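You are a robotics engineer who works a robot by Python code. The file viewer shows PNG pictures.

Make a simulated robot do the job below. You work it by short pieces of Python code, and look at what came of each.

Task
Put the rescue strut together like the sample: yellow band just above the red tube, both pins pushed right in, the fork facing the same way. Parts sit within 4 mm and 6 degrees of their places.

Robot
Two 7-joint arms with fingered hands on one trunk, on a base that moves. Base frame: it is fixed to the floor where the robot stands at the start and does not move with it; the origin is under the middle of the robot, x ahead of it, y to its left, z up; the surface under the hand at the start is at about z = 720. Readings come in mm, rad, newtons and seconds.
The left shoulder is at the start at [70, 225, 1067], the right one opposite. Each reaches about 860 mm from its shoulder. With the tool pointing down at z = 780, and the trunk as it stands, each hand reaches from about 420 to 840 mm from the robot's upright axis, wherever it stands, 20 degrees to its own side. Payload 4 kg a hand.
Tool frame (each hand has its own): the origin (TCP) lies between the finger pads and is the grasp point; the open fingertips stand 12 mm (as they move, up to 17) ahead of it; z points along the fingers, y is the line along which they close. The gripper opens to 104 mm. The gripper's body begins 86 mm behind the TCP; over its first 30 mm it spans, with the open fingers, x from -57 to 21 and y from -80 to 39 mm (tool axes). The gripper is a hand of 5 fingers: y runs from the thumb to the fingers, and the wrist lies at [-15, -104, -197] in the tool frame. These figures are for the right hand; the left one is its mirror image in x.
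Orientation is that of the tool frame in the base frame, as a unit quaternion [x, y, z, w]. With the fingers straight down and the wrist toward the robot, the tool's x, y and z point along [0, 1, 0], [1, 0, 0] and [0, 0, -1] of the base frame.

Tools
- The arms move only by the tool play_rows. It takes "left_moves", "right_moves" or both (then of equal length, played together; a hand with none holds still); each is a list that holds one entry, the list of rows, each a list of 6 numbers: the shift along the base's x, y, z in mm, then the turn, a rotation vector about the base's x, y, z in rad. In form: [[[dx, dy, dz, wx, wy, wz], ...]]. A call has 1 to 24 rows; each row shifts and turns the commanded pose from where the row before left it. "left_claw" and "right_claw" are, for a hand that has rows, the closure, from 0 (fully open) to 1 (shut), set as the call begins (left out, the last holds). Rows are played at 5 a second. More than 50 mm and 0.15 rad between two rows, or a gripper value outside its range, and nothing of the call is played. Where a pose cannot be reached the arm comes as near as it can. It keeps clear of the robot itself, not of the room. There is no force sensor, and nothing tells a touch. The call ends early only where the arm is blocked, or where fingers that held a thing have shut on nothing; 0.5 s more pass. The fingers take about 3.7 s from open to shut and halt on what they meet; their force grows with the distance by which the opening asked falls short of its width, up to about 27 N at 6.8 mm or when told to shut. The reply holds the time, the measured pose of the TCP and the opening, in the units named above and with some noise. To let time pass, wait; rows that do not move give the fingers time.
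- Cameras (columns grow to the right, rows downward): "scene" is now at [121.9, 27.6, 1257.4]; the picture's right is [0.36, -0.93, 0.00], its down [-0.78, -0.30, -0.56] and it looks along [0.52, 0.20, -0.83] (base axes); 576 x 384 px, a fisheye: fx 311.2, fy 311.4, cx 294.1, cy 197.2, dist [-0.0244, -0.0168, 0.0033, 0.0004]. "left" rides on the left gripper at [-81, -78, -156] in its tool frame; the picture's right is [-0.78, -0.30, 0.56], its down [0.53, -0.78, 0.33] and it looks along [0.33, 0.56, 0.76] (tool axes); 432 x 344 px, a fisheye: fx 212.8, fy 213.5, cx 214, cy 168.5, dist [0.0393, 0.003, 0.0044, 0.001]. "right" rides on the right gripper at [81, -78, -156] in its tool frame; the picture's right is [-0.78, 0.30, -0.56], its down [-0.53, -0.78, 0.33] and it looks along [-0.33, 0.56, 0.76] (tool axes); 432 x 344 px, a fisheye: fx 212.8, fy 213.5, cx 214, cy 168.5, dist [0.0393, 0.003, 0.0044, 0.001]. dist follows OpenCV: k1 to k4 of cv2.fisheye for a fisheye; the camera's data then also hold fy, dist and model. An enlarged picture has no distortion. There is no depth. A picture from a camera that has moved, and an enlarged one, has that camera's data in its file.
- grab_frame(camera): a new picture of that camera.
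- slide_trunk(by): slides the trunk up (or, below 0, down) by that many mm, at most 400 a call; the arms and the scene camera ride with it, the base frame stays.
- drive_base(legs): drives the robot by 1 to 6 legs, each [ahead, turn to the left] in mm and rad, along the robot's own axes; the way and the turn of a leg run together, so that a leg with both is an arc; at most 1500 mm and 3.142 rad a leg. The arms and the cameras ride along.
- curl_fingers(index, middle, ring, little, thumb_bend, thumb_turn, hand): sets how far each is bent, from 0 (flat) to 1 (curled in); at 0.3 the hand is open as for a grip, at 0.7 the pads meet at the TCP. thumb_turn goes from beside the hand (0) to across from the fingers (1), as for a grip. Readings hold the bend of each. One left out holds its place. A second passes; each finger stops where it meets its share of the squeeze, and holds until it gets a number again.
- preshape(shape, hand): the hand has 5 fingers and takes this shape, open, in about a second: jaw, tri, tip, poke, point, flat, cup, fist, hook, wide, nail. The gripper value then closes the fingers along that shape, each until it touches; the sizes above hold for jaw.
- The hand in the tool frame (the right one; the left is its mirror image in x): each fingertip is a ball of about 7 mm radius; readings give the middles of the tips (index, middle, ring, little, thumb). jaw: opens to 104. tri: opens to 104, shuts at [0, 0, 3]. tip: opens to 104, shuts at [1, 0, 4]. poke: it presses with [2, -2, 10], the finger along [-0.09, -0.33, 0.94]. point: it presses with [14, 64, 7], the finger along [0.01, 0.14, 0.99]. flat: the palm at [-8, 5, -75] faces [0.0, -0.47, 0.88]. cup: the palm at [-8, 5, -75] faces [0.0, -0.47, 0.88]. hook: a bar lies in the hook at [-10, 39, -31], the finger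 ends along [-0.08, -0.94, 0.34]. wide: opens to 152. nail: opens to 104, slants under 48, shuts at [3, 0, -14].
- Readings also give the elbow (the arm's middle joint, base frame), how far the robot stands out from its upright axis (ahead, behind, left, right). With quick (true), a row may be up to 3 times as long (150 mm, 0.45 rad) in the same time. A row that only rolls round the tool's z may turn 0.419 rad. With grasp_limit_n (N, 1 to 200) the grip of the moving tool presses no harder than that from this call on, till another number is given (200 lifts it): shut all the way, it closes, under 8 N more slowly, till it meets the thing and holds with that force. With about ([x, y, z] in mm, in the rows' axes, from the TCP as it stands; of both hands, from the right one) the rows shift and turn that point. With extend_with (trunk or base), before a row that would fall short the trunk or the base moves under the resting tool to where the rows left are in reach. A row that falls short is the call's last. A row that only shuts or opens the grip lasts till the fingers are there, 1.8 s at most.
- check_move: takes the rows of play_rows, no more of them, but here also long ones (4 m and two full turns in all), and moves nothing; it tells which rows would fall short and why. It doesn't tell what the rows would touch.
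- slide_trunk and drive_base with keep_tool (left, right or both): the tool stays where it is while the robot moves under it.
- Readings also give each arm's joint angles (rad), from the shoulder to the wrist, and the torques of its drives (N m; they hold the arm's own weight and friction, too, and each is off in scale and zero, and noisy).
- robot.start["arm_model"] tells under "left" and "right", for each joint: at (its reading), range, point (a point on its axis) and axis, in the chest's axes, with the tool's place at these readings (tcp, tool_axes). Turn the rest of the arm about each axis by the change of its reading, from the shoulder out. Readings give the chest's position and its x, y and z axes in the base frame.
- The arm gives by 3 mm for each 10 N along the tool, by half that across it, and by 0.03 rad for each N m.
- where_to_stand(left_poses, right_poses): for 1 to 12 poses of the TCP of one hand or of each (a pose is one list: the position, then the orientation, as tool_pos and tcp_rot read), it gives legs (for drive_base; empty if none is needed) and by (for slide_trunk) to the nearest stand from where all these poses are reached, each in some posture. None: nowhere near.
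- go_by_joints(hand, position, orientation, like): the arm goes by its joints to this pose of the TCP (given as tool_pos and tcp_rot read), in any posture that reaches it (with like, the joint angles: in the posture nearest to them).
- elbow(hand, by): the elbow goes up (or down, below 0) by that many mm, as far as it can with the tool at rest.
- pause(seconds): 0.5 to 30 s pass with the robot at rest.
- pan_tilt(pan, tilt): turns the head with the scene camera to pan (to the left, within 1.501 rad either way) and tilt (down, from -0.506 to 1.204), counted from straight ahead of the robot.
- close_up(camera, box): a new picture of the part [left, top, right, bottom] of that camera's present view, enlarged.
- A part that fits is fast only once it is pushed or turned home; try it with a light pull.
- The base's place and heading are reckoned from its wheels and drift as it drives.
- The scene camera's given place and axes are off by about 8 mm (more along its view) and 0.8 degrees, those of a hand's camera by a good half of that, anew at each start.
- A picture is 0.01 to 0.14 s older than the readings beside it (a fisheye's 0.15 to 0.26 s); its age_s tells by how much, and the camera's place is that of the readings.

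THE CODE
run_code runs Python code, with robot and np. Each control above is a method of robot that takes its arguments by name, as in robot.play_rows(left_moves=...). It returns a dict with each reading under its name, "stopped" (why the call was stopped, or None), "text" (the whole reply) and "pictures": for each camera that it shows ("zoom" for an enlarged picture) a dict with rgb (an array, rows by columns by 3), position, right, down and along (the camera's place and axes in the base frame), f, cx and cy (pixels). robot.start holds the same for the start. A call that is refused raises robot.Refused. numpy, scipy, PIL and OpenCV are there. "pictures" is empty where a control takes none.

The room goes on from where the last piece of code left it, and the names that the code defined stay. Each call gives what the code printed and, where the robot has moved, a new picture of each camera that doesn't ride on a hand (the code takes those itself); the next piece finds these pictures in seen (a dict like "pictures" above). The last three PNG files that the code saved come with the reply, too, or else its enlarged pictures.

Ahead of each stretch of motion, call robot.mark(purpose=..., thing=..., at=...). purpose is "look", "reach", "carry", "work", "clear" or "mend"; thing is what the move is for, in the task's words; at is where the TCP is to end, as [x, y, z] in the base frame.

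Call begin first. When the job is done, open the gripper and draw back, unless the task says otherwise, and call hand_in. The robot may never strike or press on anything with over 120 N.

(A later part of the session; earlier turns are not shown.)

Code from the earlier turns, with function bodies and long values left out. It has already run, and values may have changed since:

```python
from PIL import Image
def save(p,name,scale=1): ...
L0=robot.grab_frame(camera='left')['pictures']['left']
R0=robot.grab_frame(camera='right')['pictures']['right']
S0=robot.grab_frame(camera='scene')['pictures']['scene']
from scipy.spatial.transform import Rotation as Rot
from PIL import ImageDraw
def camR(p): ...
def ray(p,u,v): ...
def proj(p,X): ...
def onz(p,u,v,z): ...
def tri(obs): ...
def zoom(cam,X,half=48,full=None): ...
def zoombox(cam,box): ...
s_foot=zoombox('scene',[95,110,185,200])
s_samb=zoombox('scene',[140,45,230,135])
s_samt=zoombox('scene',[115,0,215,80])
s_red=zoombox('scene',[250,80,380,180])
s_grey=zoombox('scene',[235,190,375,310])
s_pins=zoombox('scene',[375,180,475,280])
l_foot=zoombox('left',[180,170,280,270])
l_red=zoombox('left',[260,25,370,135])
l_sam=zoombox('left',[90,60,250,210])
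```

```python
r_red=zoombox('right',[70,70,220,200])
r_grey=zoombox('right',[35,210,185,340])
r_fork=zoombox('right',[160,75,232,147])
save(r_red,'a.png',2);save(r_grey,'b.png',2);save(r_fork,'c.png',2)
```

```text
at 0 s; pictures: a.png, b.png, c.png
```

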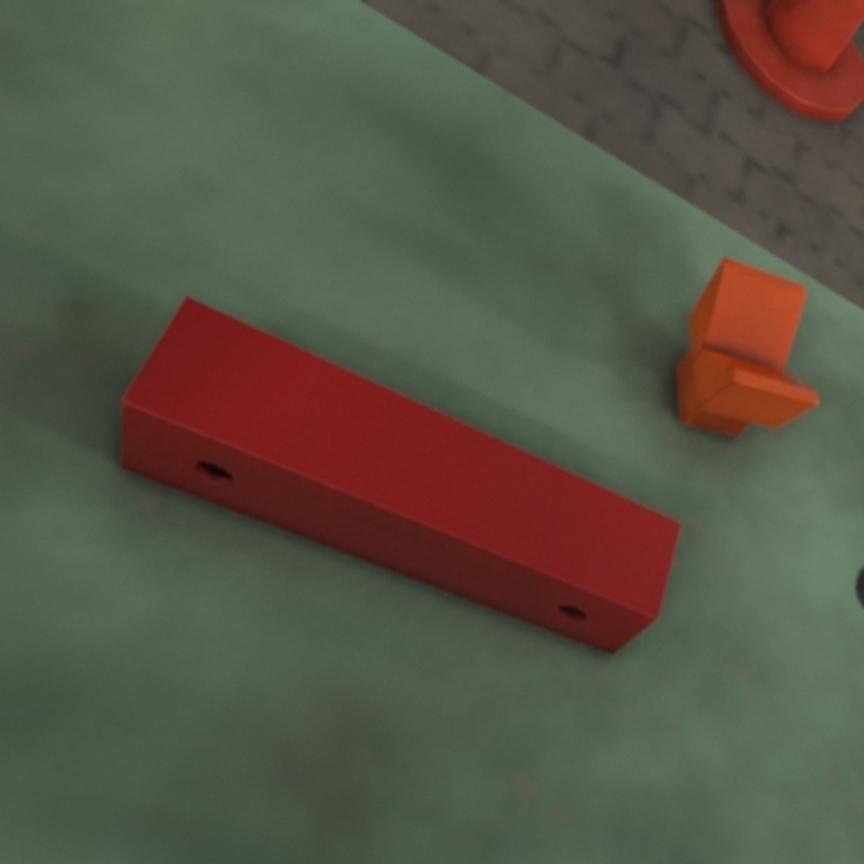

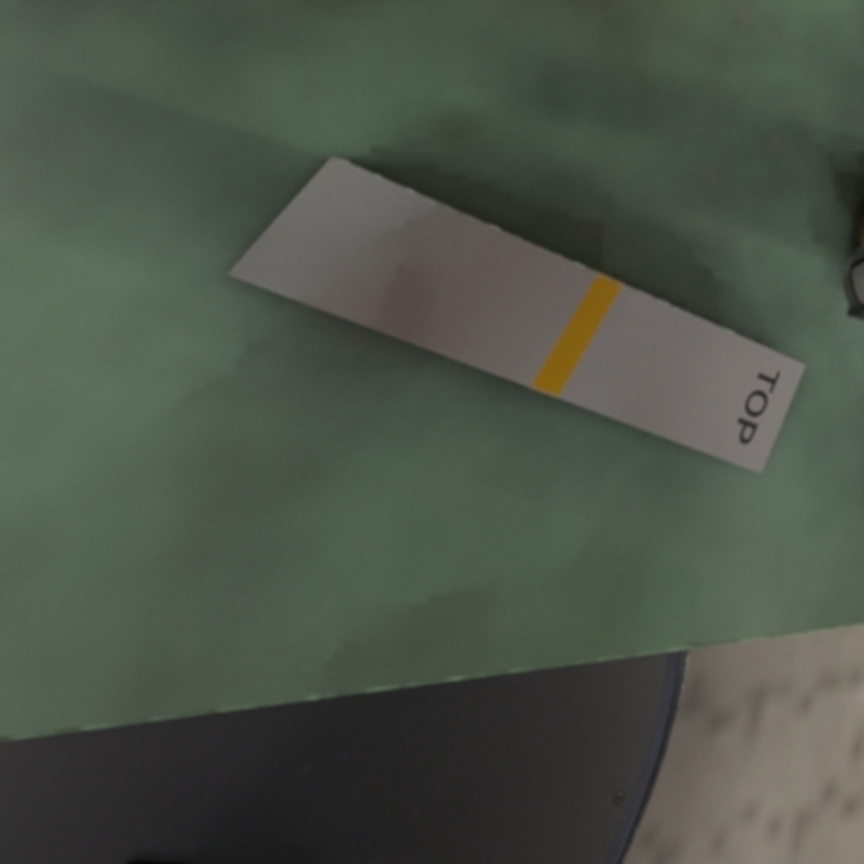

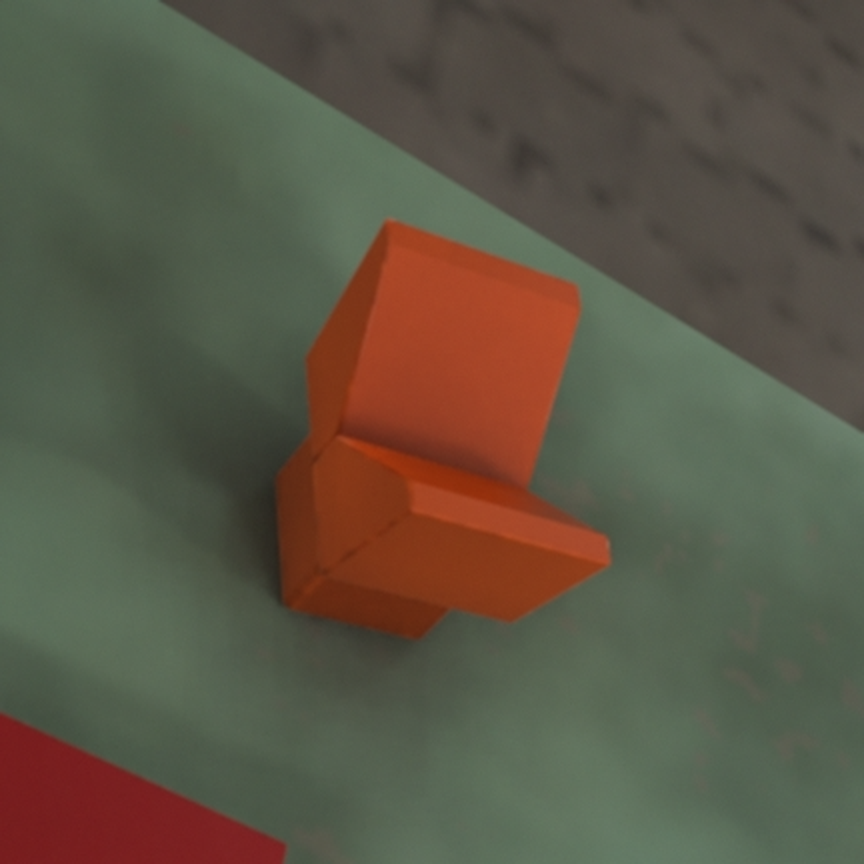

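```python
def o2(p,U,V,s=2): return (p,(U+.5)/s-.5,(V+.5)/s-.5)
pts={
'red_LTF':[o2(s_red,127,555),o2(l_red,121,730),o2(r_red,187,296)],
'red_LTN':[o2(s_red,89,684),o2(l_red,193,781),o2(r_red,122,401)],
'red_LBN':[o2(s_red,103,810),o2(l_red,216,831),o2(r_red,122,467)],
'red_RTF':[o2(s_red,861,637),o2(l_red,463,398),o2(r_red,682,523)],
'red_RTN':[o2(s_red,852,772),o2(l_red,565,431),o2(r_red,659,616)],
'red_RBN':[o2(s_red,824,897),o2(l_red,562,516),o2(r_red,613,654)],
'red_h1':[o2(s_red,205,763),o2(l_red,253,760),o2(r_red,214,471)],
'red_h2':[o2(s_red,723,826),o2(l_red,506,526),o2(r_red,572,612)],
'sock_TFR':[o2(s_foot,709,395),o2(l_foot,307,268)],
'sock_TNR':[o2(s_foot,593,578),o2(l_foot,405,427)],
'sock_BNR':[o2(s_foot,706,747),o2(l_foot,501,450)],
'sock_h':[o2(s_foot,527,651),o2(l_foot,383,505)],
'pl_NR':[o2(s_foot,822,934),o2(l_foot,724,485)],
'pl_FR':[o2(s_foot,1059,459),o2(l_foot,441,104)],
'lab_FR':[o2(s_foot,812,815),o2(l_foot,616,423)],
'lab_NR':[o2(s_foot,770,893),o2(l_foot,663,489)],
'sign_TL':[o2(s_foot,735,232),o2(l_foot,156,179)],
'grey_LTF':[o2(s_grey,169,267),o2(r_grey,333,155)],
'grey_LTN':[o2(s_grey,83,413),o2(r_grey,228,273)],
'grey_RTF':[o2(s_grey,1057,615),o2(r_grey,806,367)],
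'grey_RTN':[o2(s_grey,1002,790),o2(r_grey,762,473)],
'sam_h1':[o2(s_samt,624,521),o2(l_sam,342,402)],
'sam_h2':[o2(s_samt,678,663),o2(l_sam,403,440)],
'sam_fV':[o2(s_samt,522,262),o2(l_sam,226,335)],
'sam_fBL':[o2(s_samt,437,311),o2(l_sam,214,400)],
'sam_fBR':[o2(s_samt,648,327),o2(l_sam,294,298)],
'sam_fTL':[o2(s_samt,321,106),o2(l_sam,105,362)],
'fork_NTR':[o2(s_red,1056,388),o2(l_red,390,234),o2(r_fork,611,563)],
'fork_NBR':[o2(s_red,1020,478),o2(l_red,383,306),o2(r_fork,513,622)],
'fork_NTL':[o2(l_red,333,319),o2(r_fork,412,512)],
'fork_FTL':[o2(l_red,201,318),o2(r_fork,389,219)],
'fork_FTR':[o2(l_red,250,240),o2(r_fork,577,284)],
'fork_sNBR':[o2(s_red,968,533),o2(l_red,361,365),o2(r_fork,420,639)],
'fork_sNBL':[o2(l_red,326,417),o2(r_fork,285,605)],
}
P={}
for k,v in pts.items():
    P[k],e=tri(v);print(k,P[k].round(1),e)
```

```text
red_LTF [574.3 275.1 778.6] [6.2, 7.2, 2.3]
red_LTN [526.1 264.5 780. ] [6.3, 7.5, 2.2]
red_LBN [526.6 265.1 731.9] [5.9, 7.4, 2.8]
red_RTF [612.7  84.5 781.6] [5.2, 6.8, 2.1]
red_RTN [565.9  74.6 782.1] [5.2, 7.4, 2.4]
red_RBN [566.1  74.8 733. ] [5.7, 7.8, 2.4]
red_h1 [533.1 236.6 755.4] [5.6, 6.9, 2.2]
red_h2 [559.6 102.9 757.9] [4.7, 6.6, 2.3]
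sock_TFR [441.2 513.3 810.4] [6.7, 6.7]
sock_TNR [383.8 499.5 812.6] [6.4, 6.4]
sock_BNR [384.4 500.2 754.7] [5.8, 5.8]
sock_h [376.2 526.5 786.7] [6.0, 6.0]
pl_NR [348.4 443.2 752.9] [6.8, 6.8]
pl_FR [496.5 476.9 752.1] [6.4, 6.4]
lab_FR [375.8 464.  754.9] [6.1, 6.1]
lab_NR [353.4 459.  755.4] [6.0, 6.0]
sign_TL [509.5 567.6 788.4] [5.9, 5.9]
grey_LTF [358.9 195.1 784.7] [0.3, 0.3]
grey_LTN [318.4 197.1 783.8] [0.4, 0.4]
grey_RTF [348.6 -14.6 782.1] [1.2, 1.2]
grey_RTN [308.5 -13.1 780.1] [1.2, 1.2]
sam_h1 [603.3 527.7 997.4] [5.1, 5.1]
sam_h2 [600.4 525.7 963.7] [5.3, 5.3]
sam_fV [ 610.3  534.3 1050.5] [4.7, 4.7]
sam_fBL [ 601.7  559.8 1039.7] [5.3, 5.3]
sam_fBR [ 609.8  501.7 1041.5] [4.6, 4.6]
sam_fTL [ 607.7  574.3 1077.7] [4.1, 4.1]
fork_NTR [702.5  57.4 801.3] [4.5, 6.5, 2.3]
fork_NBR [709.5  60.9 762.8] [5.1, 7.3, 2.7]
fork_NTL [693.9  92.9 785.2] [3.0, 3.0]
fork_FTL [752.6 127.5 789.4] [3.5, 3.5]
fork_FTR [775.1  86.6 789.6] [3.4, 3.4]
fork_sNBR [716.5  71.6 732.9] [5.2, 7.5, 3.1]
fork_sNBL [713.1  96.4 716.2] [3.8, 3.8]
at 0 s; pictures: none, as the robot has not moved
```

```python
for p in (R0,r_red,r_grey,r_fork,L0,l_foot,l_red,l_sam): print(p['position'],repr(p['along']*1000),p['f'],p['cx'],p['cy'])
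r=robot.grab_frame(camera='right');print(r.keys());print(r['text'])
for uv in [(165,297),(548,322),(118,81),(498,119),(40,208)]: print(onz(S0,*uv,720))
r_f=zoombox('right',[170,120,310,300])
l_f=zoombox('left',[150,120,290,300])
s_lf=zoombox('scene',[40,20,150,130])
def drawpts(p,pts,name,s=2,rad=None):
    im=Image.fromarray(p['rgb']);im=im.resize((im.width*s,im.height*s),Image.LANCZOS);d=ImageDraw.Draw(im)
    for X in pts:
        u,v=(proj(p,X)+.5)*s-.5
        r=3 if rad is None else rad*p['f']*s/np.dot(np.array(X)-p['position'],p['along'])
        d.ellipse([u-r,v-r,u+r,v+r],outline=(0,255,255))
    im.save(name)
st=robot.start
def tips(st,h): return np.array(st[h+'_tool_pos'])+Rot.from_quat(st[h+'_tcp_rot']).apply(np.array(st[h+'_fingertips']))
drawpts(r_f,tips(st,'right'),'a.png',rad=7);drawpts(l_f,tips(st,'left'),'b.png',rad=7);drawpts(s_lf,tips(st,'left'),'c.png',rad=7)
print([m for m in dir(robot) if not m.startswith('_')])
```

```text
[ 358.2  149.4 1129. ] array([ 557.2, -333.8, -760.3]) 212.8 214.0 168.5
[ 358.2  149.4 1129. ] array([ 557.2, -333.8, -760.3]) 493.2 416.8 315.7
[ 358.2  149.4 1129. ] array([ 557.2, -333.8, -760.3]) 340.7 479.0 -46.8
[ 358.2  149.4 1129. ] array([ 557.2, -333.8, -760.3]) 1160.1 323.0 549.4
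[ 230.2  313.5 1207.7] array([ 555.6,  334.4, -761.2]) 212.8 214.0 168.5
[ 230.2  313.5 1207.7] array([ 555.6,  334.4, -761.2]) 833.0 144.9 -6.0
[ 230.2  313.5 1207.7] array([ 555.6,  334.4, -761.2]) 527.3 -116.7 509.4
[ 230.2  313.5 1207.7] array([ 555.6,  334.4, -761.2]) 483.2 342.5 312.2
dict_keys(['stopped', 'text', 'taken', 'pictures'])
taken
[162.819 301.309 720.   ]
[ 347.796 -491.364  720.   ]
[703.731 931.89  720.   ]
[ 978.165 -351.684  720.   ]
[177.128 792.931 720.   ]
['Refused', 'start']
at 0 s; pictures: a.png, b.png, c.png
```

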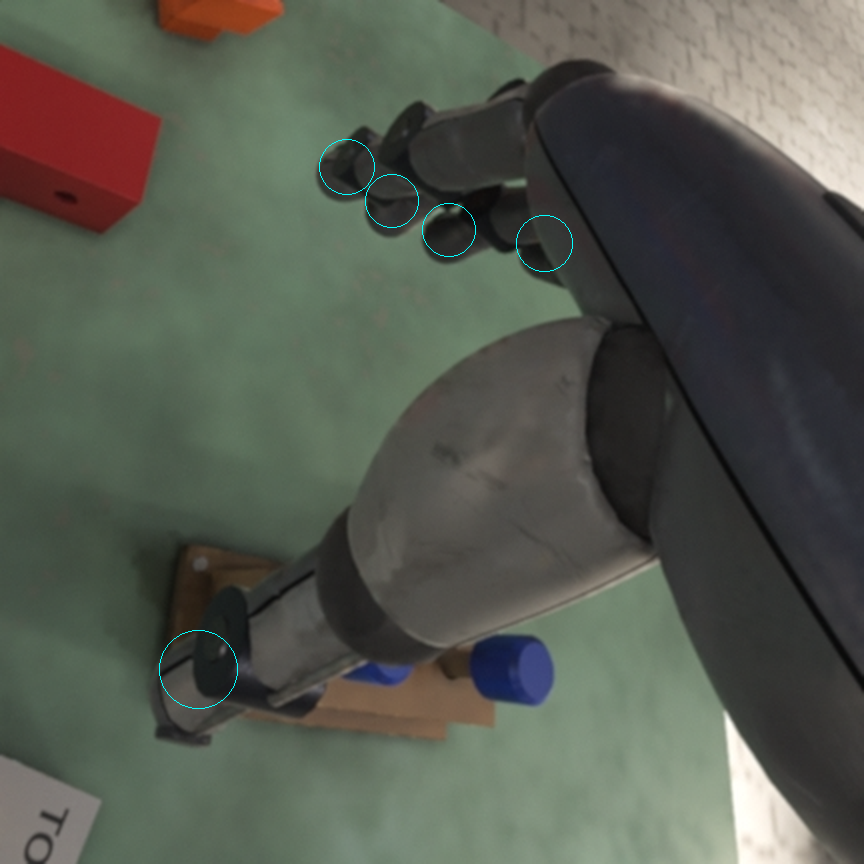

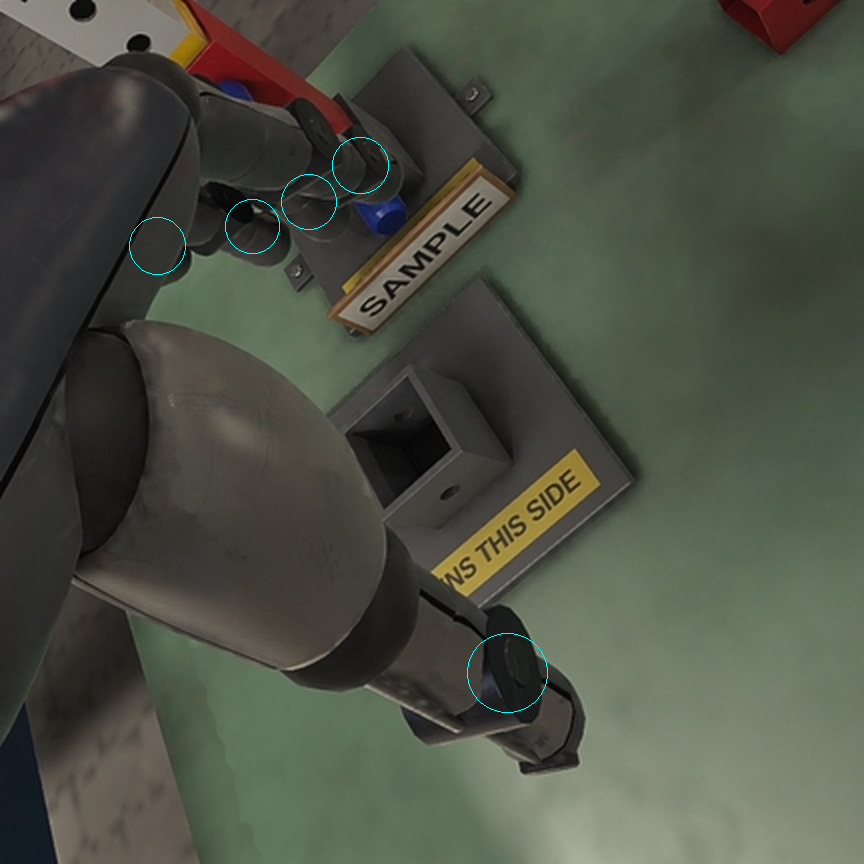

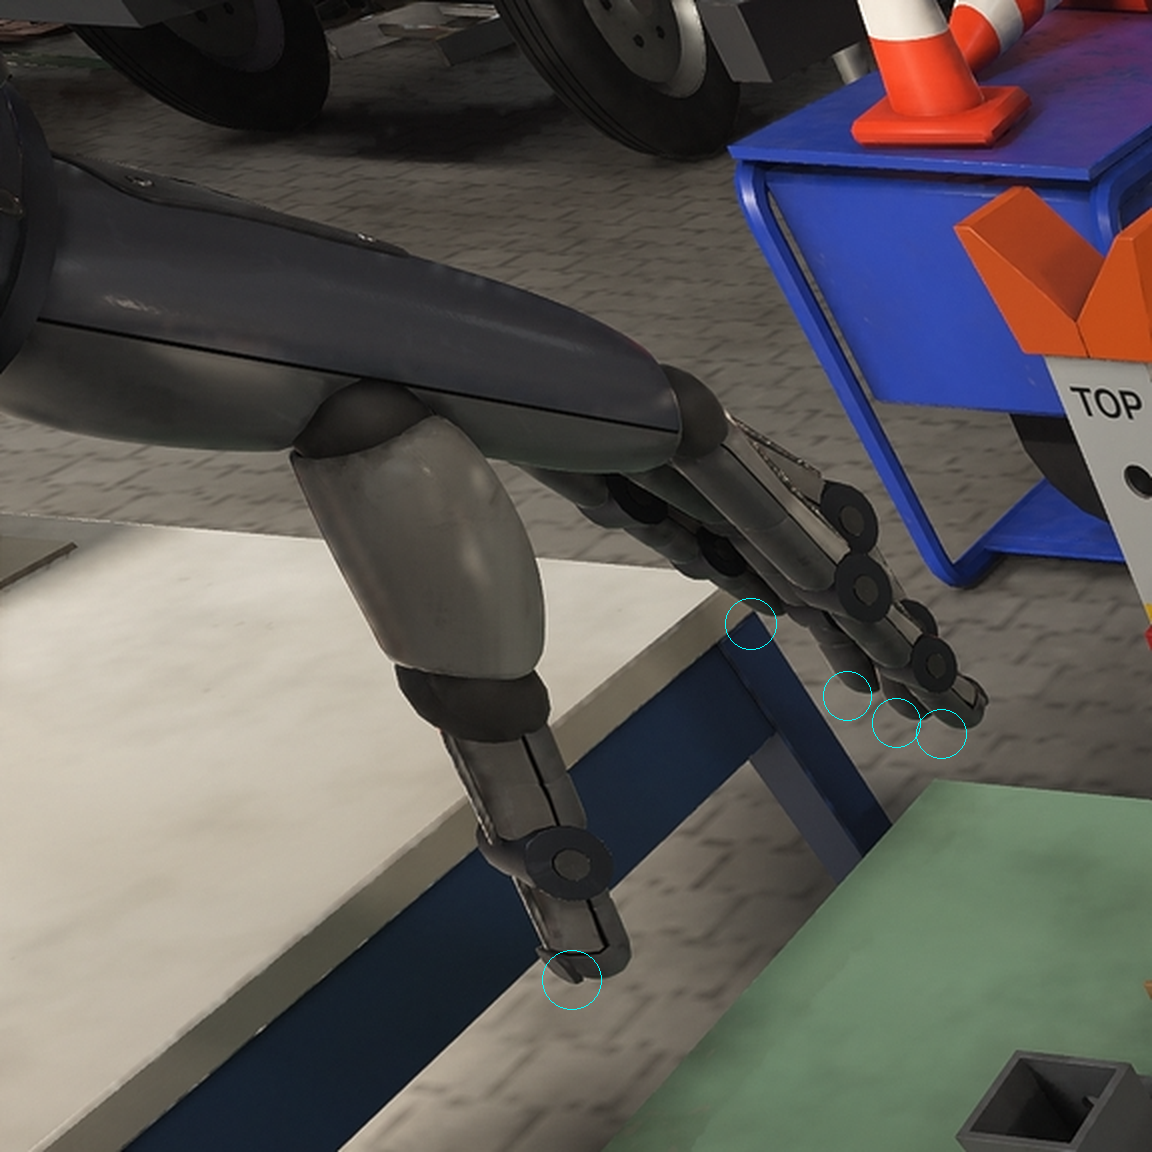

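```python
from scipy.optimize import least_squares
V={};PRI={}
def par(n,v,s=None):
    V[n]=np.array(v,float) if np.ndim(v) else float(v)
    if s is not None: PRI[n]=(np.array(v,float),np.array(s,float))
for c,st_,sr in (('scene',6,.012),('left',3.5,.007),('right',3.5,.007)):
    par('cam_'+c,[0]*6,[st_,st_,st_*2,sr,sr,sr])
def corr(p,v=None):
    v=v or V;c=v['cam_'+p['cam']];R=camR(p)
    q={k:x for k,x in p.items()}
    pos=p['position']+R@c[:3];R=R@Rot.from_rotvec(c[3:]).as_matrix()
    if 'odo' in p:
        o=v[p['odo']];Rz=rz(o[2]);pos=Rz@pos+[o[0],o[1],0];R=Rz@R
    q['position']=pos;q['right'],q['down'],q['along']=R.T
    return q
def rz(a): return np.array([[np.cos(a),-np.sin(a),0],[np.sin(a),np.cos(a),0],[0,0,1.]])
def flat(v,n,loc): q=v[n];return np.array([q[0],q[1],v['tz']])+rz(q[2])@np.array(loc,float)
par('tz',720,15)
par('foot',[420,540,.23]);par('pw',75,10);par('pt',8,3);par('so',29.5,5);par('si',25.5,5);par('sh',68,10);par('hh',40,10)
par('red',[570,175,.2]);par('rw',24.5,5);par('rl',100,10);par('rh1',30,5);par('rh2',30,5)
par('grey',[335,90,-.05]);par('gw',21,5);par('gl',110,10);par('gh',[85,37,-22,-58],[10]*4);par('gb',[2,-10],[10,10])
par('sam',[630,540,.23]);par('samg',270,30)
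par('fork',[735,90,.4]);par('fw',30,5);par('fd',24,5);par('ft',37,5);par('fti',31,5);par('fs',17,5);par('fh0',30,8);par('fh1',70,10);par('fhv',42,10)
par('rack',[390,-130,.23]);par('kl',65,10);par('kw',22,10);par('kh',50,15);par('kp',35,10);par('ph',100,20)
OBS=[]
def ob(p,U,Vv,fn,sig=1.0,s=2,name=''):
    OBS.append(dict(p=p,uv=np.array([(U+.5)/s-.5,(Vv+.5)/s-.5]),fn=fn,sig=sig*.6,name=name))
def obs(name,fn,sig=1.0):
    for p,u,v in pts[name]: OBS.append(dict(p=p,uv=np.array([u,v]),fn=fn,sig=sig*.6,name=name))
F=lambda n,e:(lambda v,c=compile(e,'','eval'):flat(v,n,eval(c,{},v)))
obs('red_LTF',F('red','rw,rl,2*rw'));obs('red_LTN',F('red','-rw,rl,2*rw'));obs('red_LBN',F('red','-rw,rl,0'))
obs('red_RTF',F('red','rw,-rl,2*rw'));obs('red_RTN',F('red','-rw,-rl,2*rw'));obs('red_RBN',F('red','-rw,-rl,0'))
obs('red_h1',F('red','-rw,rl-rh1,rw'));obs('red_h2',F('red','-rw,rh2-rl,rw'))
obs('sock_TFR',F('foot','so,-so,sh'));obs('sock_TNR',F('foot','-so,-so,sh'));obs('sock_BNR',F('foot','-so,-so,pt'));obs('sock_h',F('foot','-so,0,hh'))
obs('pl_NR',F('foot','-pw,-pw,pt'),2);obs('pl_FR',F('foot','pw,-pw,pt'),2)
ob(s_foot,184,851,F('foot','-pw,pw,pt'),2);ob(s_foot,828,957,F('foot','-pw,-pw,0'),3)
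ob(s_foot,342,548,F('foot','-so,so,sh'));ob(s_foot,470,368,F('foot','so,so,sh'))
ob(s_foot,371,537,F('foot','-si,si,sh'));ob(s_foot,479,383,F('foot','si,si,sh'));ob(s_foot,683,406,F('foot','si,-si,sh'));ob(s_foot,582,562,F('foot','-si,-si,sh'))
ob(l_foot,188,397,F('foot','si,si,sh'));ob(l_foot,304,288,F('foot','si,-si,sh'));ob(l_foot,386,424,F('foot','-si,-si,sh'))
obs('grey_LTF',F('grey','gw,gl,2*gw'));obs('grey_LTN',F('grey','-gw,gl,2*gw'));obs('grey_RTF',F('grey','gw,-gl,2*gw'));obs('grey_RTN',F('grey','-gw,-gl,2*gw'))
ob(s_grey,105,495,F('grey','-gw,gl,0'),2);ob(s_grey,968,853,F('grey','-gw,-gl,0'),2)
for i,uv in enumerate([(206,502),(399,582),(642,682),(788,742)]): ob(s_grey,*uv,F('grey',f'-gw,gh[{i}],gw'))
ob(s_grey,598,436,F('grey','gw,gb[0],2*gw'));ob(s_grey,647,455,F('grey','gw,gb[1],2*gw'));ob(s_grey,527,596,F('grey','-gw,gb[0],2*gw'));ob(s_grey,577,616,F('grey','-gw,gb[1],2*gw'))
for n in ('lab_FR','lab_NR'):
    par(n,P[n][:2]);obs(n,lambda v,n=n:np.array([*v[n],v['tz']+v['pt']+.2]))
obs('sam_h1',F('sam','-gw,0,samg-gh[3]'));obs('sam_h2',F('sam','-gw,0,samg-gh[2]'))
obs('sam_fV',F('sam','-fd,0,samg+gl+fhv-fh0'),1.5);obs('sam_fBL',F('sam','-fd,fw,samg+gl'),2);obs('sam_fBR',F('sam','-fd,-fw,samg+gl'),2);obs('sam_fTL',F('sam','-fd,ft,samg+gl+fh1-fh0'),2)
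ob(s_samt,697,58,F('sam','fd,-ft,samg+gl+fh1-fh0'),2);ob(s_samt,612,126,F('sam','-fd,-ft,samg+gl+fh1-fh0'),2)
for p,uvs in ((s_samb,[(263,118),(486,137),(569,23)]),(s_samt,[(635,770),(798,785),(860,702)])):
    for uv,e in zip(uvs,['-rw,rw','-rw,-rw','rw,-rw']): ob(p,*uv,F('sam',e+',pt+2*rl'))
ob(s_samb,467,695,F('sam','-so,so,sh'));ob(s_samb,697,717,F('sam','-so,-so,sh'));ob(s_samb,776,575,F('sam','so,-so,sh'));ob(s_samb,764,908,F('sam','-so,-so,pt'),2)
obs('fork_NTR',F('fork','-ft,-fd,fh1'),2);obs('fork_NBR',F('fork','-fw,-fd,fh0'),2);obs('fork_NTL',F('fork','-ft,fd,fh1'),2);obs('fork_FTL',F('fork','ft,fd,fh1'),2);obs('fork_FTR',F('fork','ft,-fd,fh1'),2)
obs('fork_sNBR',F('fork','-fs,-fs,0'),4);obs('fork_sNBL',F('fork','-fs,fs,0'),4)
ob(s_pins,200,376,F('rack','kw,kl,kh'));ob(s_pins,213,594,F('rack','-kw,kl,kh'));ob(s_pins,954,686,F('rack','-kw,-kl,kh'));ob(r_f,494,727,F('rack','-kw,-kl,kh'),2)
par('kb',6,3);ob(s_pins,145,699,F('rack','-kw,kl,kb'),2);ob(s_pins,829,786,F('rack','-kw,-kl,kb'),2)
par('pin1',[385,-100,0],[50,50,1]);par('pin2',[400,-170,0],[50,50,1])
ob(s_pins,459,358,F('pin1','0,0,ph'),2);ob(s_pins,914,414,F('pin2','0,0,ph'),2);ob(r_f,535,671,F('pin2','0,0,ph'),2)
ob(s_pins,359,499,F('pin1','0,0,kh'),2);ob(s_pins,775,552,F('pin2','0,0,kh'),2)
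tl=tips(st,'left');tr=tips(st,'right')
for p,T,L in ((r_f,tr,{0:(347,171),1:(390,209),2:(449,236),4:(191,702)}),(l_f,tl,{0:(375,174),1:(325,213),2:(263,238),4:(547,722)}),(s_lf,tl,{0:(959,703),1:(913,693),2:(857,668),4:(602,948)}),(s_red,tr,{2:(1004,330),3:(1106,332),4:(757,780)})):
    for i,uv in L.items(): ob(p,*uv,lambda v,X=T[i]:X,5,name='tip%d'%i)
def solve(OBS,free,show=True,loss='soft_l1',thr=2.5):
    sz=[np.size(V[n]) for n in free]
    def unpack(x):
        v=dict(V);i=0
        for n,s in zip(free,sz):
            v[n]=x[i:i+s] if np.ndim(V[n]) else x[i];i+=s
        return v
    def one(o,v,cache):
        k=id(o['p'])
        if k not in cache: cache[k]=corr(o['p'],v)
        if 'res' in o: return np.atleast_1d(o['res'](v,cache[k]))/o['sig']
        return (proj(cache[k],o['fn'](v))-o['uv'])/o['sig']
    def res(x):
        v=unpack(x);cache={}
        r=[one(o,v,cache) for o in OBS]
        r+=[np.atleast_1d((v[n]-PRI[n][0])/PRI[n][1]) for n in free if n in PRI]
        return np.concatenate(r)
    x0=np.concatenate([np.atleast_1d(V[n]) for n in free])
    s=least_squares(res,x0,loss=loss,f_scale=2.,x_scale='jac',max_nfev=40)
    V.update(unpack(s.x))
    C=np.linalg.pinv(s.jac.T@s.jac);sd=np.sqrt(np.diag(C));i=0
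    if show:
        print('rms',np.sqrt(np.mean(s.fun**2)))
        for n,k in zip(free,sz): print(n,np.round(V[n],4),'+-',sd[i:i+k].round(3));i+=k
        cache={}
        for j,o in enumerate(OBS):
            e=one(o,V,cache)
            if np.abs(e).max()>thr: print(' big',j,o['name'],o['p']['cam'],e.round(1))
    return s
s=solve(OBS,list(V))
```

```text
rms 1.6244542388508993
cam_scene [-1.841  8.069 -6.189  0.     0.007 -0.007] +- [1.413 0.872 1.36  0.001 0.002 0.002]
cam_left [-5.411 -3.735  3.344  0.001  0.003 -0.008] +- [1.003 1.011 1.053 0.003 0.002 0.002]
cam_right [ 1.631 -2.832  1.188  0.001 -0.003 -0.006] +- [0.889 0.962 1.082 0.003 0.003 0.003]
tz 719.8833 +- [2.504]
foot [414.877 548.689   0.222] +- [1.584 1.854 0.003]
pw 79.5805 +- [0.473]
pt 11.1659 +- [0.599]
so 30.2613 +- [0.176]
si 25.7803 +- [0.167]
sh 71.5391 +- [0.769]
hh 42.097 +- [0.805]
red [580.634 174.168   0.219] +- [2.01  0.835 0.003]
rw 24.7101 +- [0.144]
rl 100.3814 +- [0.527]
rh1 29.8549 +- [0.306]
rh2 30.0883 +- [0.332]
grey [334.644  87.766  -0.043] +- [0.964 0.969 0.003]
gw 21.4751 +- [0.135]
gl 110.4624 +- [0.602]
gh [ 80.483  30.308 -29.933 -65.149] +- [0.544 0.357 0.31  0.427]
gb [ -1.119 -13.137] +- [0.243 0.242]
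sam [621.697 533.612   0.227] +- [2.402 1.827 0.005]
samg 212.0697 +- [1.257]
fork [740.47   91.687   0.502] +- [3.012 1.285 0.007]
fw 27.6514 +- [0.358]
fd 23.7155 +- [0.248]
ft 35.8184 +- [0.302]
fti 31.0 +- [5.]
fs 17.1903 +- [0.543]
fh0 29.8105 +- [0.755]
fh1 69.365 +- [0.778]
fhv 41.5198 +- [0.811]
rack [ 442.657 -127.127    0.231] +- [1.757 1.977 0.003]
kl 69.9467 +- [0.452]
kw 24.9642 +- [0.235]
kh 57.3457 +- [1.273]
kp 35.0 +- [10.]
ph 111.3392 +- [1.33]
lab_FR [383.999 474.995] +- [1.398 1.542]
lab_NR [360.693 469.825] +- [1.315 1.527]
kb 7.9812 +- [1.44]
pin1 [433.957 -88.136   0.   ] +- [1.72  1.764 1.   ]
pin2 [ 451.833 -166.707    0.   ] +- [1.841 2.203 1.   ]
 big 29 sock_BNR left [1.9 3. ]
 big 32 pl_NR scene [-3.7 -0.9]
 big 128 tip4 left [-2.  -2.6]
 big 133 tip2 scene [15.9  1.3]
 big 134 tip3 scene [ 18.2 -10.7]
 big 135 tip4 scene [-2.7 -0.2]
at 0 s; pictures: none, as the robot has not moved
```

```python
OBS[133]['fn']=lambda v,X=tr[1]:X
OBS[134]['fn']=lambda v,X=tr[2]:X
PRI['rl']=(100.,.1);PRI['gl']=(110.,.1)
s=solve(OBS,list(V))
AM=robot.start['arm_model']
def fk(h,q):
    m=AM[h];R=np.eye(3);t=np.zeros(3);P_=[];A=[]
    for i in range(7):
        p=np.array(m['point'][i]);a=np.array(m['axis'][i]);a=a/np.linalg.norm(a)
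        P_.append(R@p+t);A.append(R@a)
        th=q[i]-m['at'][i];K=np.array([[0,-a[2],a[1]],[a[2],0,-a[0]],[-a[1],a[0],0]])
        Ri=np.eye(3)+np.sin(th)*K+(1-np.cos(th))*K@K
        t=R@(p-Ri@p)+t;R=R@Ri
    return R@np.array(m['tcp'])+t,R@np.array(m['tool_axes']).T,np.array(P_),np.array(A)
def ik(h,pos,R,q0,head=0.,cz=1066.5,it=60):
    Rb=rz(head);pos=Rb.T@(np.array(pos)-[0,0,cz]);R=Rb.T@R
    q=np.array(q0,float);rg=np.array(AM[h]['range'])
    for _ in range(it):
        p,Rc,P_,A=fk(h,q)
        e=np.r_[(pos-p)/300,Rot.from_matrix(R@Rc.T).as_rotvec()]
        if np.linalg.norm(e)<2e-4:break
        J=np.vstack([np.cross(A,p-P_).T/300,A.T])
        dq=J.T@np.linalg.solve(J@J.T+1e-3*np.eye(6),e)
        dq*=min(1,.3/np.abs(dq).max())
        q=np.clip(q+dq,rg[:,0]+.03,rg[:,1]-.03)
    return q,np.linalg.norm(e),(Rb@P_.T).T+[0,0,cz]
UP=np.array([0,0,1.])
def hd(a): return np.array([np.cos(a),np.sin(a),0])
def Ryz(y,z):
    y=np.array(y,float);z=np.array(z,float);z=z/np.linalg.norm(z);y=y-z*(y@z);y/=np.linalg.norm(y)
    return np.array([np.cross(y,z),y,z]).T
def sols(h,pos,R,head,n=40,cz=1066.5):
    rg=np.array(AM[h]['range']);rs=np.random.RandomState(0);out=[]
    for i in range(n):
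        q0=np.array(AM[h]['at'])+(rs.randn(7)*.8 if i else 0)
        q,e,P_=ik(h,pos,R,np.clip(q0,rg[:,0],rg[:,1]),head,cz)
        if e<1e-3: out.append((np.min(np.minimum(q-rg[:,0],rg[:,1]-q)),q,P_[3],i))
    return out
d=hd(V['foot'][2]);lf=np.cross(UP,d);Fc=flat(V,'foot',[0,0,0])
a=np.radians(32)
poses={
'red pick':('right',flat(V,'red',[0,35,22]),Ryz(hd(V['red'][2]),-UP)),
'red place':('right',Fc+[0,0,147],Ryz(d,lf)),
'grey pick flip':('right',flat(V,'grey',[0,-70,20]),Ryz(-hd(V['grey'][2]),-UP)),
'grey above':('right',Fc+[0,0,410],Ryz(d,lf)),
'grey place':('right',Fc+[0,0,282],Ryz(d,lf)),
'L pin pick':('left',flat(V,'pin2',[0,0,100]),Ryz(hd(-.4),-UP*np.cos(a)+hd(-.4-np.pi/2)*np.sin(a))),
'L pin low pre':('left',Fc+[0,0,42]-d*140,Ryz(-lf,d*np.cos(a)-UP*np.sin(a))),
'L pin up pre':('left',Fc+[0,0,182]-d*140,Ryz(-lf,d*np.cos(a)-UP*np.sin(a))),
'L grey pick':('left',flat(V,'grey',[0,-70,20]),Ryz(hd(V['grey'][2]),-UP)),
'L grey place':('left',Fc+[0,0,282],Ryz(d,-lf)),
'R pin up pre':('right',Fc+[0,0,182]-d*140,Ryz(lf,d*np.cos(a)-UP*np.sin(a))),
}
for k,(h,p,R) in poses.items():
    o=sols(h,p,R,.47,n=20)
    print(k,p.round(),len(o))
    for m,q,el,i in [x for x in o if x[3]==0]+sorted(o,key=lambda x:-x[0])[:2]: print('   ',i,round(m,2),q.round(2),el.round())
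```

```text
rms 0.6907245978494893
cam_scene [-4.79   8.293 -4.426  0.001  0.009 -0.004] +- [1.14  0.737 0.887 0.001 0.002 0.002]
cam_left [-5.646 -2.964  4.933  0.004  0.003 -0.005] +- [0.915 0.93  0.945 0.003 0.002 0.002]
cam_right [ 1.084 -3.044  1.209 -0.001 -0.004 -0.003] +- [0.864 0.902 0.898 0.003 0.002 0.002]
tz 720.6514 +- [0.783]
foot [415.811 548.463   0.218] +- [1.177 0.786 0.003]
pw 79.2692 +- [0.271]
pt 11.1362 +- [0.57]
so 30.1486 +- [0.098]
si 25.6837 +- [0.107]
sh 71.2857 +- [0.618]
hh 41.9566 +- [0.741]
red [579.524 174.789   0.214] +- [0.87  0.651 0.003]
rw 24.623 +- [0.073]
rl 100.0049 +- [0.086]
rh1 29.7513 +- [0.261]
rh2 29.9553 +- [0.289]
grey [334.011  89.655  -0.047] +- [0.779 0.565 0.003]
gw 21.4002 +- [0.074]
gl 110.0082 +- [0.089]
gh [ 80.183  30.215 -29.774 -64.85 ] +- [0.336 0.317 0.254 0.234]
gb [ -1.086 -13.055] +- [0.242 0.232]
sam [621.83  532.762   0.224] +- [1.34  1.019 0.005]
samg 211.3274 +- [0.544]
fork [738.288  91.945   0.498] +- [1.323 0.931 0.007]
fw 27.5391 +- [0.33]
fd 23.6256 +- [0.21]
ft 35.6669 +- [0.237]
fti 31.0 +- [5.]
fs 17.089 +- [0.532]
fh0 29.7311 +- [0.738]
fh1 69.145 +- [0.702]
fhv 41.3923 +- [0.783]
rack [ 440.885 -124.849    0.227] +- [1.365 0.706 0.003]
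kl 69.6969 +- [0.24]
kw 24.8818 +- [0.195]
kh 56.8918 +- [1.203]
kp 35.0 +- [10.]
ph 110.6798 +- [1.144]
lab_FR [384.788 475.178] +- [1.079 0.719]
lab_NR [361.546 470.11 ] +- [1.06  0.717]
kb 7.7454 +- [1.42]
pin1 [432.361 -85.971   0.   ] +- [1.352 0.671 1.   ]
pin2 [ 449.867 -164.347    0.   ] +- [1.428 0.822 1.   ]
 big 29 sock_BNR left [2. 3.]
 big 32 pl_NR scene [-3.7 -0.9]
red pick [572. 209. 743.] 20
    0 0.58 [ 1.55  0.37 -1.94  1.59 -2.29  1.22 -1.4 ] [ 490. -116. 1054.]
    14 0.59 [ 1.58  0.36 -1.97  1.59 -2.27  1.2  -1.39] [ 490. -114. 1061.]
    0 0.58 [ 1.55  0.37 -1.94  1.59 -2.29  1.22 -1.4 ] [ 490. -116. 1054.]
red place [416. 548. 868.] 0
grey pick flip [331.  20. 741.] 6
    17 0.44 [ 1.4   0.82 -1.8   2.07 -1.19  1.22  1.61] [ 477. -267. 1021.]
    10 0.44 [ 1.37  0.83 -1.77  2.07 -1.2   1.24  1.62] [ 476. -268. 1016.]
grey above [ 416.  548. 1131.] 0
grey place [ 416.  548. 1003.] 0
L pin pick [ 450. -164.  821.] 4
    0 0.11 [ 1.1  -0.29 -1.42  1.42  0.95 -0.95  0.98] [260. 257. 929.]
    9 0.12 [ 1.18 -0.28 -1.49  1.42  1.   -0.89  1.03] [268. 264. 948.]
    0 0.11 [ 1.1  -0.29 -1.42  1.42  0.95 -0.95  0.98] [260. 257. 929.]
L pin low pre [279. 518. 763.] 4
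    8 0.69 [ 0.89  1.51 -1.47  1.82 -0.16  0.55  0.03] [-159.  539. 1043.]
    19 0.69 [ 0.55  1.5  -1.11  1.82 -0.22  0.55  0.07] [-163.  538. 1037.]
L pin up pre [279. 518. 903.] 18
    0 0.34 [ 1.76  1.67 -1.9   1.99  2.52 -0.7  -2.42] [-200.  521. 1058.]
    8 0.53 [-0.06  1.95 -0.4   1.99  0.21  0.61  0.01] [-158.  520. 1179.]
    4 0.53 [ 0.05  1.87 -0.43  1.99  0.03  0.6   0.17] [-171.  522. 1156.]
L grey pick [331.  20. 741.] 6
    0 0.27 [ 0.91  0.03 -1.6   2.1   0.31 -1.74  1.33] [197. 339. 862.]
    9 0.34 [ 1.1   0.01 -1.73  2.1   0.44 -1.67  1.52] [229. 349. 914.]
    18 0.33 [ 1.41 -0.07 -1.92  2.1   0.61 -1.5   1.81] [ 267.  340. 1007.]
L grey place [ 416.  548. 1003.] 14
    0 0.23 [ 1.01  0.9  -0.75  0.99  2.63 -1.26  0.11] [ 16. 542. 965.]
    8 0.59 [ 0.87  0.71 -0.22  0.99  2.17 -1.42  0.28] [ 48. 514. 918.]
    17 0.59 [ 0.89  0.76 -0.33  0.99  2.27 -1.37  0.25] [ 39. 521. 927.]
R pin up pre [279. 518. 903.] 0
at 0 s; pictures: none, as the robot has not moved
```

```python
import time
poses.update({
'L red pick':('left',flat(V,'red',[0,-35,22]),Ryz(hd(V['red'][2]),-UP)),
'L red place':('left',Fc+[0,0,147],Ryz(d,-lf)),
'R pin pick':('right',flat(V,'pin2',[0,0,100]),Ryz(hd(.6),-UP*np.cos(a)+hd(.6+np.pi/2)*np.sin(a))),
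'R pin low pre':('right',Fc+[0,0,42]-d*140,Ryz(lf,d*np.cos(a)-UP*np.sin(a))),
'R pin low in':('right',Fc+[0,0,42]-d*45,Ryz(lf,d*np.cos(a)-UP*np.sin(a))),
'R pin up in':('right',Fc+[0,0,182]-d*40,Ryz(lf,d*np.cos(a)-UP*np.sin(a))),
})
t0=time.time()
HS=[0,.2,.4,.6,.75,.9]
print(' '*16,HS)
for k,(h,p,R) in poses.items():
    row=[]
    for H in HS:
        o=sols(h,p,R,H,n=8)
        row.append('%.2f'%max([x[0] for x in o]) if o else ' -- ')
    print('%-16s'%k,row,round(time.time()-t0))
    if time.time()-t0>50:break
def pose7(p,R): return list(map(float,p))+list(map(float,Rot.from_matrix(R).as_quat()))
print(robot.where_to_stand(right_poses=[pose7(*poses[k][1:]) for k in ('red pick','red place','grey pick flip','grey above')],left_poses=[pose7(*poses[k][1:]) for k in ('L pin pick','L pin low pre')])['text'])
print(robot.where_to_stand(left_poses=[pose7(*poses[k][1:]) for k in ('L red pick','L red place','L grey pick','L grey place')],right_poses=[pose7(*poses[k][1:]) for k in ('R pin pick','R pin low pre','R pin low in')])['text'])
```

```text
[0, 0.2, 0.4, 0.6, 0.75, 0.9]
red pick         ['0.13', '0.42', '0.59', '0.55', '0.51', '0.47'] 0
red place        [' -- ', ' -- ', ' -- ', '0.03', ' -- ', ' -- '] 1
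grey pick flip   ['0.33', '0.42', '0.50', '0.34', ' -- ', ' -- '] 1
grey above       [' -- ', ' -- ', ' -- ', ' -- ', ' -- ', ' -- '] 2
grey place       [' -- ', ' -- ', ' -- ', ' -- ', ' -- ', ' -- '] 3
L pin pick       ['0.66', '0.43', '0.19', ' -- ', ' -- ', ' -- '] 4
L pin low pre    ['0.57', '0.61', '0.66', '0.47', '0.51', '0.62'] 4
L pin up pre     ['0.17', '0.39', '0.50', '0.60', '0.71', '0.84'] 4
L grey pick      ['0.13', '0.25', '0.30', '0.33', '0.22', '0.11'] 5
L grey place     ['0.30', '0.31', '0.53', '0.54', '0.39', ' -- '] 5
R pin up pre     [' -- ', ' -- ', ' -- ', ' -- ', '0.15', '0.28'] 6
L red pick       ['0.71', '0.74', '0.46', '0.17', ' -- ', ' -- '] 7
L red place      ['0.20', '0.03', '0.03', '0.31', ' -- ', ' -- '] 7
R pin pick       ['0.08', ' -- ', ' -- ', '0.03', '0.03', '0.11'] 8
R pin low pre    [' -- ', ' -- ', ' -- ', ' -- ', '0.03', '0.17'] 9
R pin low in     [' -- ', ' -- ', ' -- ', ' -- ', '0.11', '0.21'] 9
R pin up in      [' -- ', ' -- ', ' -- ', '0.11', '0.27', '0.39'] 10
legs: None
by: None
legs: [[0.0, -1.25], [-237.2, 0.0], [0.0, 1.25]]
by: 0.0
at 0 s; pictures: scene
```

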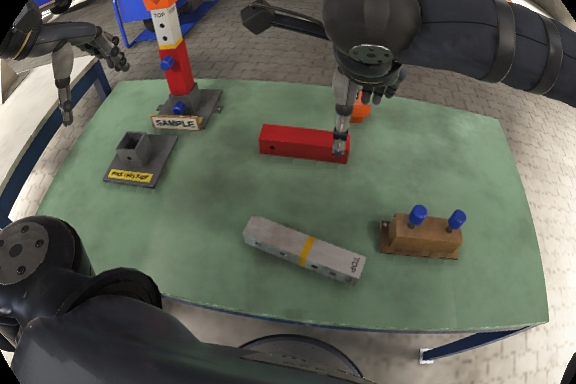

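```python
def unit(v): v=np.array(v,float);return v/np.linalg.norm(v,axis=-1,keepdims=True)
def wrap(a): return (a+np.pi)%(2*np.pi)-np.pi
def ang(ax,u,v):
    u=u-(u@ax)[...,None]*ax;v=v-(v@ax)[...,None]*ax
    return np.arctan2(np.cross(u,v)@ax,(u*v).sum(-1))
def dec3(Rm,a1,a2,a3):
    q=Rm@a3;c=a1@a2;out=[]
    al=(c*(a2@a3)-q@a1)/(c*c-1);be=(c*(q@a1)-a2@a3)/(c*c-1);cr=np.cross(a1,a2)
    g=np.sqrt(np.maximum(0,(1-al**2-be**2-2*al*be*c)/(cr@cr)))
    for sg in (1,-1):
        z=al[:,None]*a1+be[:,None]*a2+sg*g[:,None]*cr
        t2=ang(a2,np.tile(a3,(len(z),1)),z);t1=ang(a1,z,q)
        R3=(Rot.from_rotvec(t1[:,None]*a1)*Rot.from_rotvec(t2[:,None]*a2)).inv().as_matrix()@Rm
        t3=ang(a3,np.tile(a2,(len(z),1)),R3@a2)
        out.append(np.c_[t1,t2,t3])
    return out
GE={}
for h in AM:
    m=AM[h];Pp=np.array(m['point']);A=unit(m['axis']);T=np.array(m['tool_axes']).T
    th=np.linspace(.13,2.51,200)-m['at'][3]
    v=Pp[3]+Rot.from_rotvec(th[:,None]*A[3]).apply(Pp[5]-Pp[3])-Pp[1]
    GE[h]=dict(P=Pp,A=A,T=T,w=T.T@(Pp[5]-m['tcp']),th=th[::-1],L=np.linalg.norm(v,axis=1)[::-1],rg=np.array(m['range']),at=np.array(m['at']))
def allik(h,pos,R,base=(0,0,0),cz=1066.5,n=48):
    g=GE[h];Rb=rz(base[2]);o=np.array([base[0],base[1],cz]);pos=Rb.T@(np.array(pos)-o);R=Rb.T@R
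    v=pos+R@g['w']-g['P'][1];L=np.linalg.norm(v)
    if not g['L'][0]<L<g['L'][-1]: return None
    t4=np.interp(L,g['L'],g['th']);R4=Rot.from_rotvec(t4*g['A'][3])
    v0=g['P'][3]+R4.apply(g['P'][5]-g['P'][3])-g['P'][1]
    cr=np.cross(unit(v0),unit(v));R0_=Rot.from_rotvec(unit(cr)*np.arctan2(np.linalg.norm(cr),unit(v0)@unit(v)))
    Rs=Rot.from_rotvec(np.linspace(0,2*np.pi,n,endpoint=False)[:,None]*unit(v))*R0_
    el=(Rs.apply(g['P'][3]-g['P'][1])+g['P'][1])@Rb.T+o
    Rw=(Rs*R4).inv().as_matrix()@R@g['T'].T
    Q=np.vstack([np.c_[s_,np.full(n,t4),w_] for s_ in dec3(Rs.as_matrix(),*g['A'][:3]) for w_ in dec3(Rw,*g['A'][4:])])
    Q=wrap(Q+g['at']);mg=np.minimum(Q-g['rg'][:,0],g['rg'][:,1]-Q).min(1)
    return Q,mg,np.tile(el,(4,1))
def best(h,pos,R,base=(0,0,0),cz=1066.5,branch=True):
    r=allik(h,pos,R,base,cz)
    if r is None: return -1,None,None
    Q,mg,el=r;mg=np.where(el[:,2]>850,mg,-1)
    if branch: mg=np.where(Q[:,5]*GE[h]['at'][5]>0,mg,-1)
    i=mg.argmax();return mg[i],Q[i],el[i]
poses['L grey above']=('left',Fc+[0,0,410],Ryz(d,-lf))
poses['L pin low in']=('left',Fc+[0,0,42]-d*45,Ryz(-lf,d*np.cos(a)-UP*np.sin(a)))
BS=[(0,0,.45),(0,0,.6),(0,0,.75),(0,0,.9),(-75,225,0),(-75,225,.22),(-75,300,.0),(-75,300,.22),(-50,150,.4),(-130,250,.1)]
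for br in (True,False):
  print(' '*14,BS)
  for k,(h,p,R) in poses.items():
    print('%-16s'%k,' '.join('%6.2f'%best(h,p,R,b,branch=br)[0] for b in BS))
```

```text
[(0, 0, 0.45), (0, 0, 0.6), (0, 0, 0.75), (0, 0, 0.9), (-75, 225, 0), (-75, 225, 0.22), (-75, 300, 0.0), (-75, 300, 0.22), (-50, 150, 0.4), (-130, 250, 0.1)]
red pick           0.55   0.53   0.50   0.47   0.65   0.56   0.66   0.57   0.50   0.72
red place          0.19   0.40   0.41   0.39   0.35   0.58   0.58   0.67   0.44   0.51
grey pick flip     0.46   0.34   0.23   0.14   0.50   0.51   0.43   0.41   0.45   0.40
grey above        -0.10  -0.09  -0.08  -0.08   0.28   0.21   0.42   0.34  -0.01   0.46
grey place        -0.01  -0.01  -0.01  -0.01   0.31   0.25   0.43   0.33   0.05   0.48
L pin pick         0.15  -0.02  -0.19  -0.35  -0.15  -1.00  -1.00  -1.00  -0.40  -1.00
L pin low pre      0.64   0.66   0.65   0.65   0.06   0.13  -1.00   0.04   0.31   0.16
L pin up pre       0.52   0.60   0.71   0.84  -1.00  -1.00  -1.00  -1.00   0.11  -1.00
L grey pick        0.40   0.33   0.23   0.13   0.14  -0.07  -0.10  -0.33   0.02  -0.04
L grey place       0.60   0.60   0.39  -1.00   0.57   0.69   0.39   0.53   0.88   0.73
R pin up pre      -0.17  -0.00   0.16   0.30   0.09   0.18   0.10   0.14   0.19   0.13
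L red pick         0.39   0.17  -0.06  -0.33   0.27  -1.00  -0.10  -1.00  -0.10  -1.00
L red place        0.54   0.33  -1.00  -1.00   0.54   0.45   0.59   0.69   0.49   0.52
R pin pick         0.29   0.26   0.27   0.31   0.56   0.78   0.66   0.66   0.64   0.69
R pin low pre     -0.17  -0.06   0.06   0.17  -0.14  -0.05  -0.15  -0.08  -0.00  -0.15
R pin low in      -0.15   0.00   0.13   0.22  -0.14  -0.11  -0.26  -0.21   0.01  -0.20
R pin up in       -0.10   0.10   0.27   0.40   0.12   0.17   0.12   0.08   0.24   0.18
L grey above       0.60   0.59   0.45  -1.00   0.55   0.67   0.37   0.51   0.91   0.71
L pin low in       0.67   0.66   0.64   0.59   0.27   0.38   0.16   0.29   0.57   0.42
               [(0, 0, 0.45), (0, 0, 0.6), (0, 0, 0.75), (0, 0, 0.9), (-75, 225, 0), (-75, 225, 0.22), (-75, 300, 0.0), (-75, 300, 0.22), (-50, 150, 0.4), (-130, 250, 0.1)]
red pick           0.69   0.66   0.63   0.52   0.72   0.91   0.91   0.83   0.76   0.84
red place          0.19   0.40   0.50   0.47   0.35   0.58   0.58   0.67   0.52   0.51
grey pick flip     0.46   0.34   0.23   0.14   0.50   0.51   0.43   0.41   0.45   0.40
grey above         0.22   0.36   0.49   0.62   0.37   0.58   0.57   0.58   0.55   0.53
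grey place         0.21   0.38   0.50   0.50   0.36   0.57   0.56   0.60   0.54   0.54
L pin pick         0.15  -0.02  -0.19  -0.35  -0.15  -1.00  -1.00  -1.00  -0.40  -1.00
L pin low pre      0.68   0.76   0.86   1.00   0.06   0.13  -1.00   0.04   0.31   0.16
L pin up pre       0.52   0.60   0.71   0.84  -1.00  -1.00  -1.00  -1.00   0.11  -1.00
L grey pick        0.40   0.33   0.23   0.13   0.14  -0.07  -0.10  -0.33   0.02  -0.04
L grey place       0.60   0.60   0.39  -1.00   0.57   0.69   0.39   0.53   0.88   0.73
R pin up pre      -0.17  -0.00   0.17   0.35   0.12   0.30   0.32   0.25   0.24   0.35
L red pick         0.39   0.17  -0.06  -0.33   0.27  -1.00  -0.10  -1.00  -0.10  -1.00
L red place        0.54   0.33  -1.00  -1.00   0.76   0.74   0.59   0.72   0.57   0.79
R pin pick         0.29   0.26   0.27   0.31   0.69   0.78   0.66   0.66   0.64   0.69
R pin low pre     -0.17  -0.00   0.17   0.34   0.20   0.38   0.40   0.43   0.29   0.40
R pin low in      -0.15   0.07   0.27   0.47   0.18   0.40   0.41   0.63   0.36   0.37
R pin up in       -0.10   0.11   0.31   0.52   0.16   0.39   0.38   0.48   0.36   0.37
L grey above       0.60   0.59   0.45  -1.00   0.55   0.67   0.37   0.51   0.91   0.71
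L pin low in       0.92   1.03   1.17   0.96   0.27   0.38   0.16   0.29   0.57   0.42
at 0 s; pictures: none, as the robot has not moved
```

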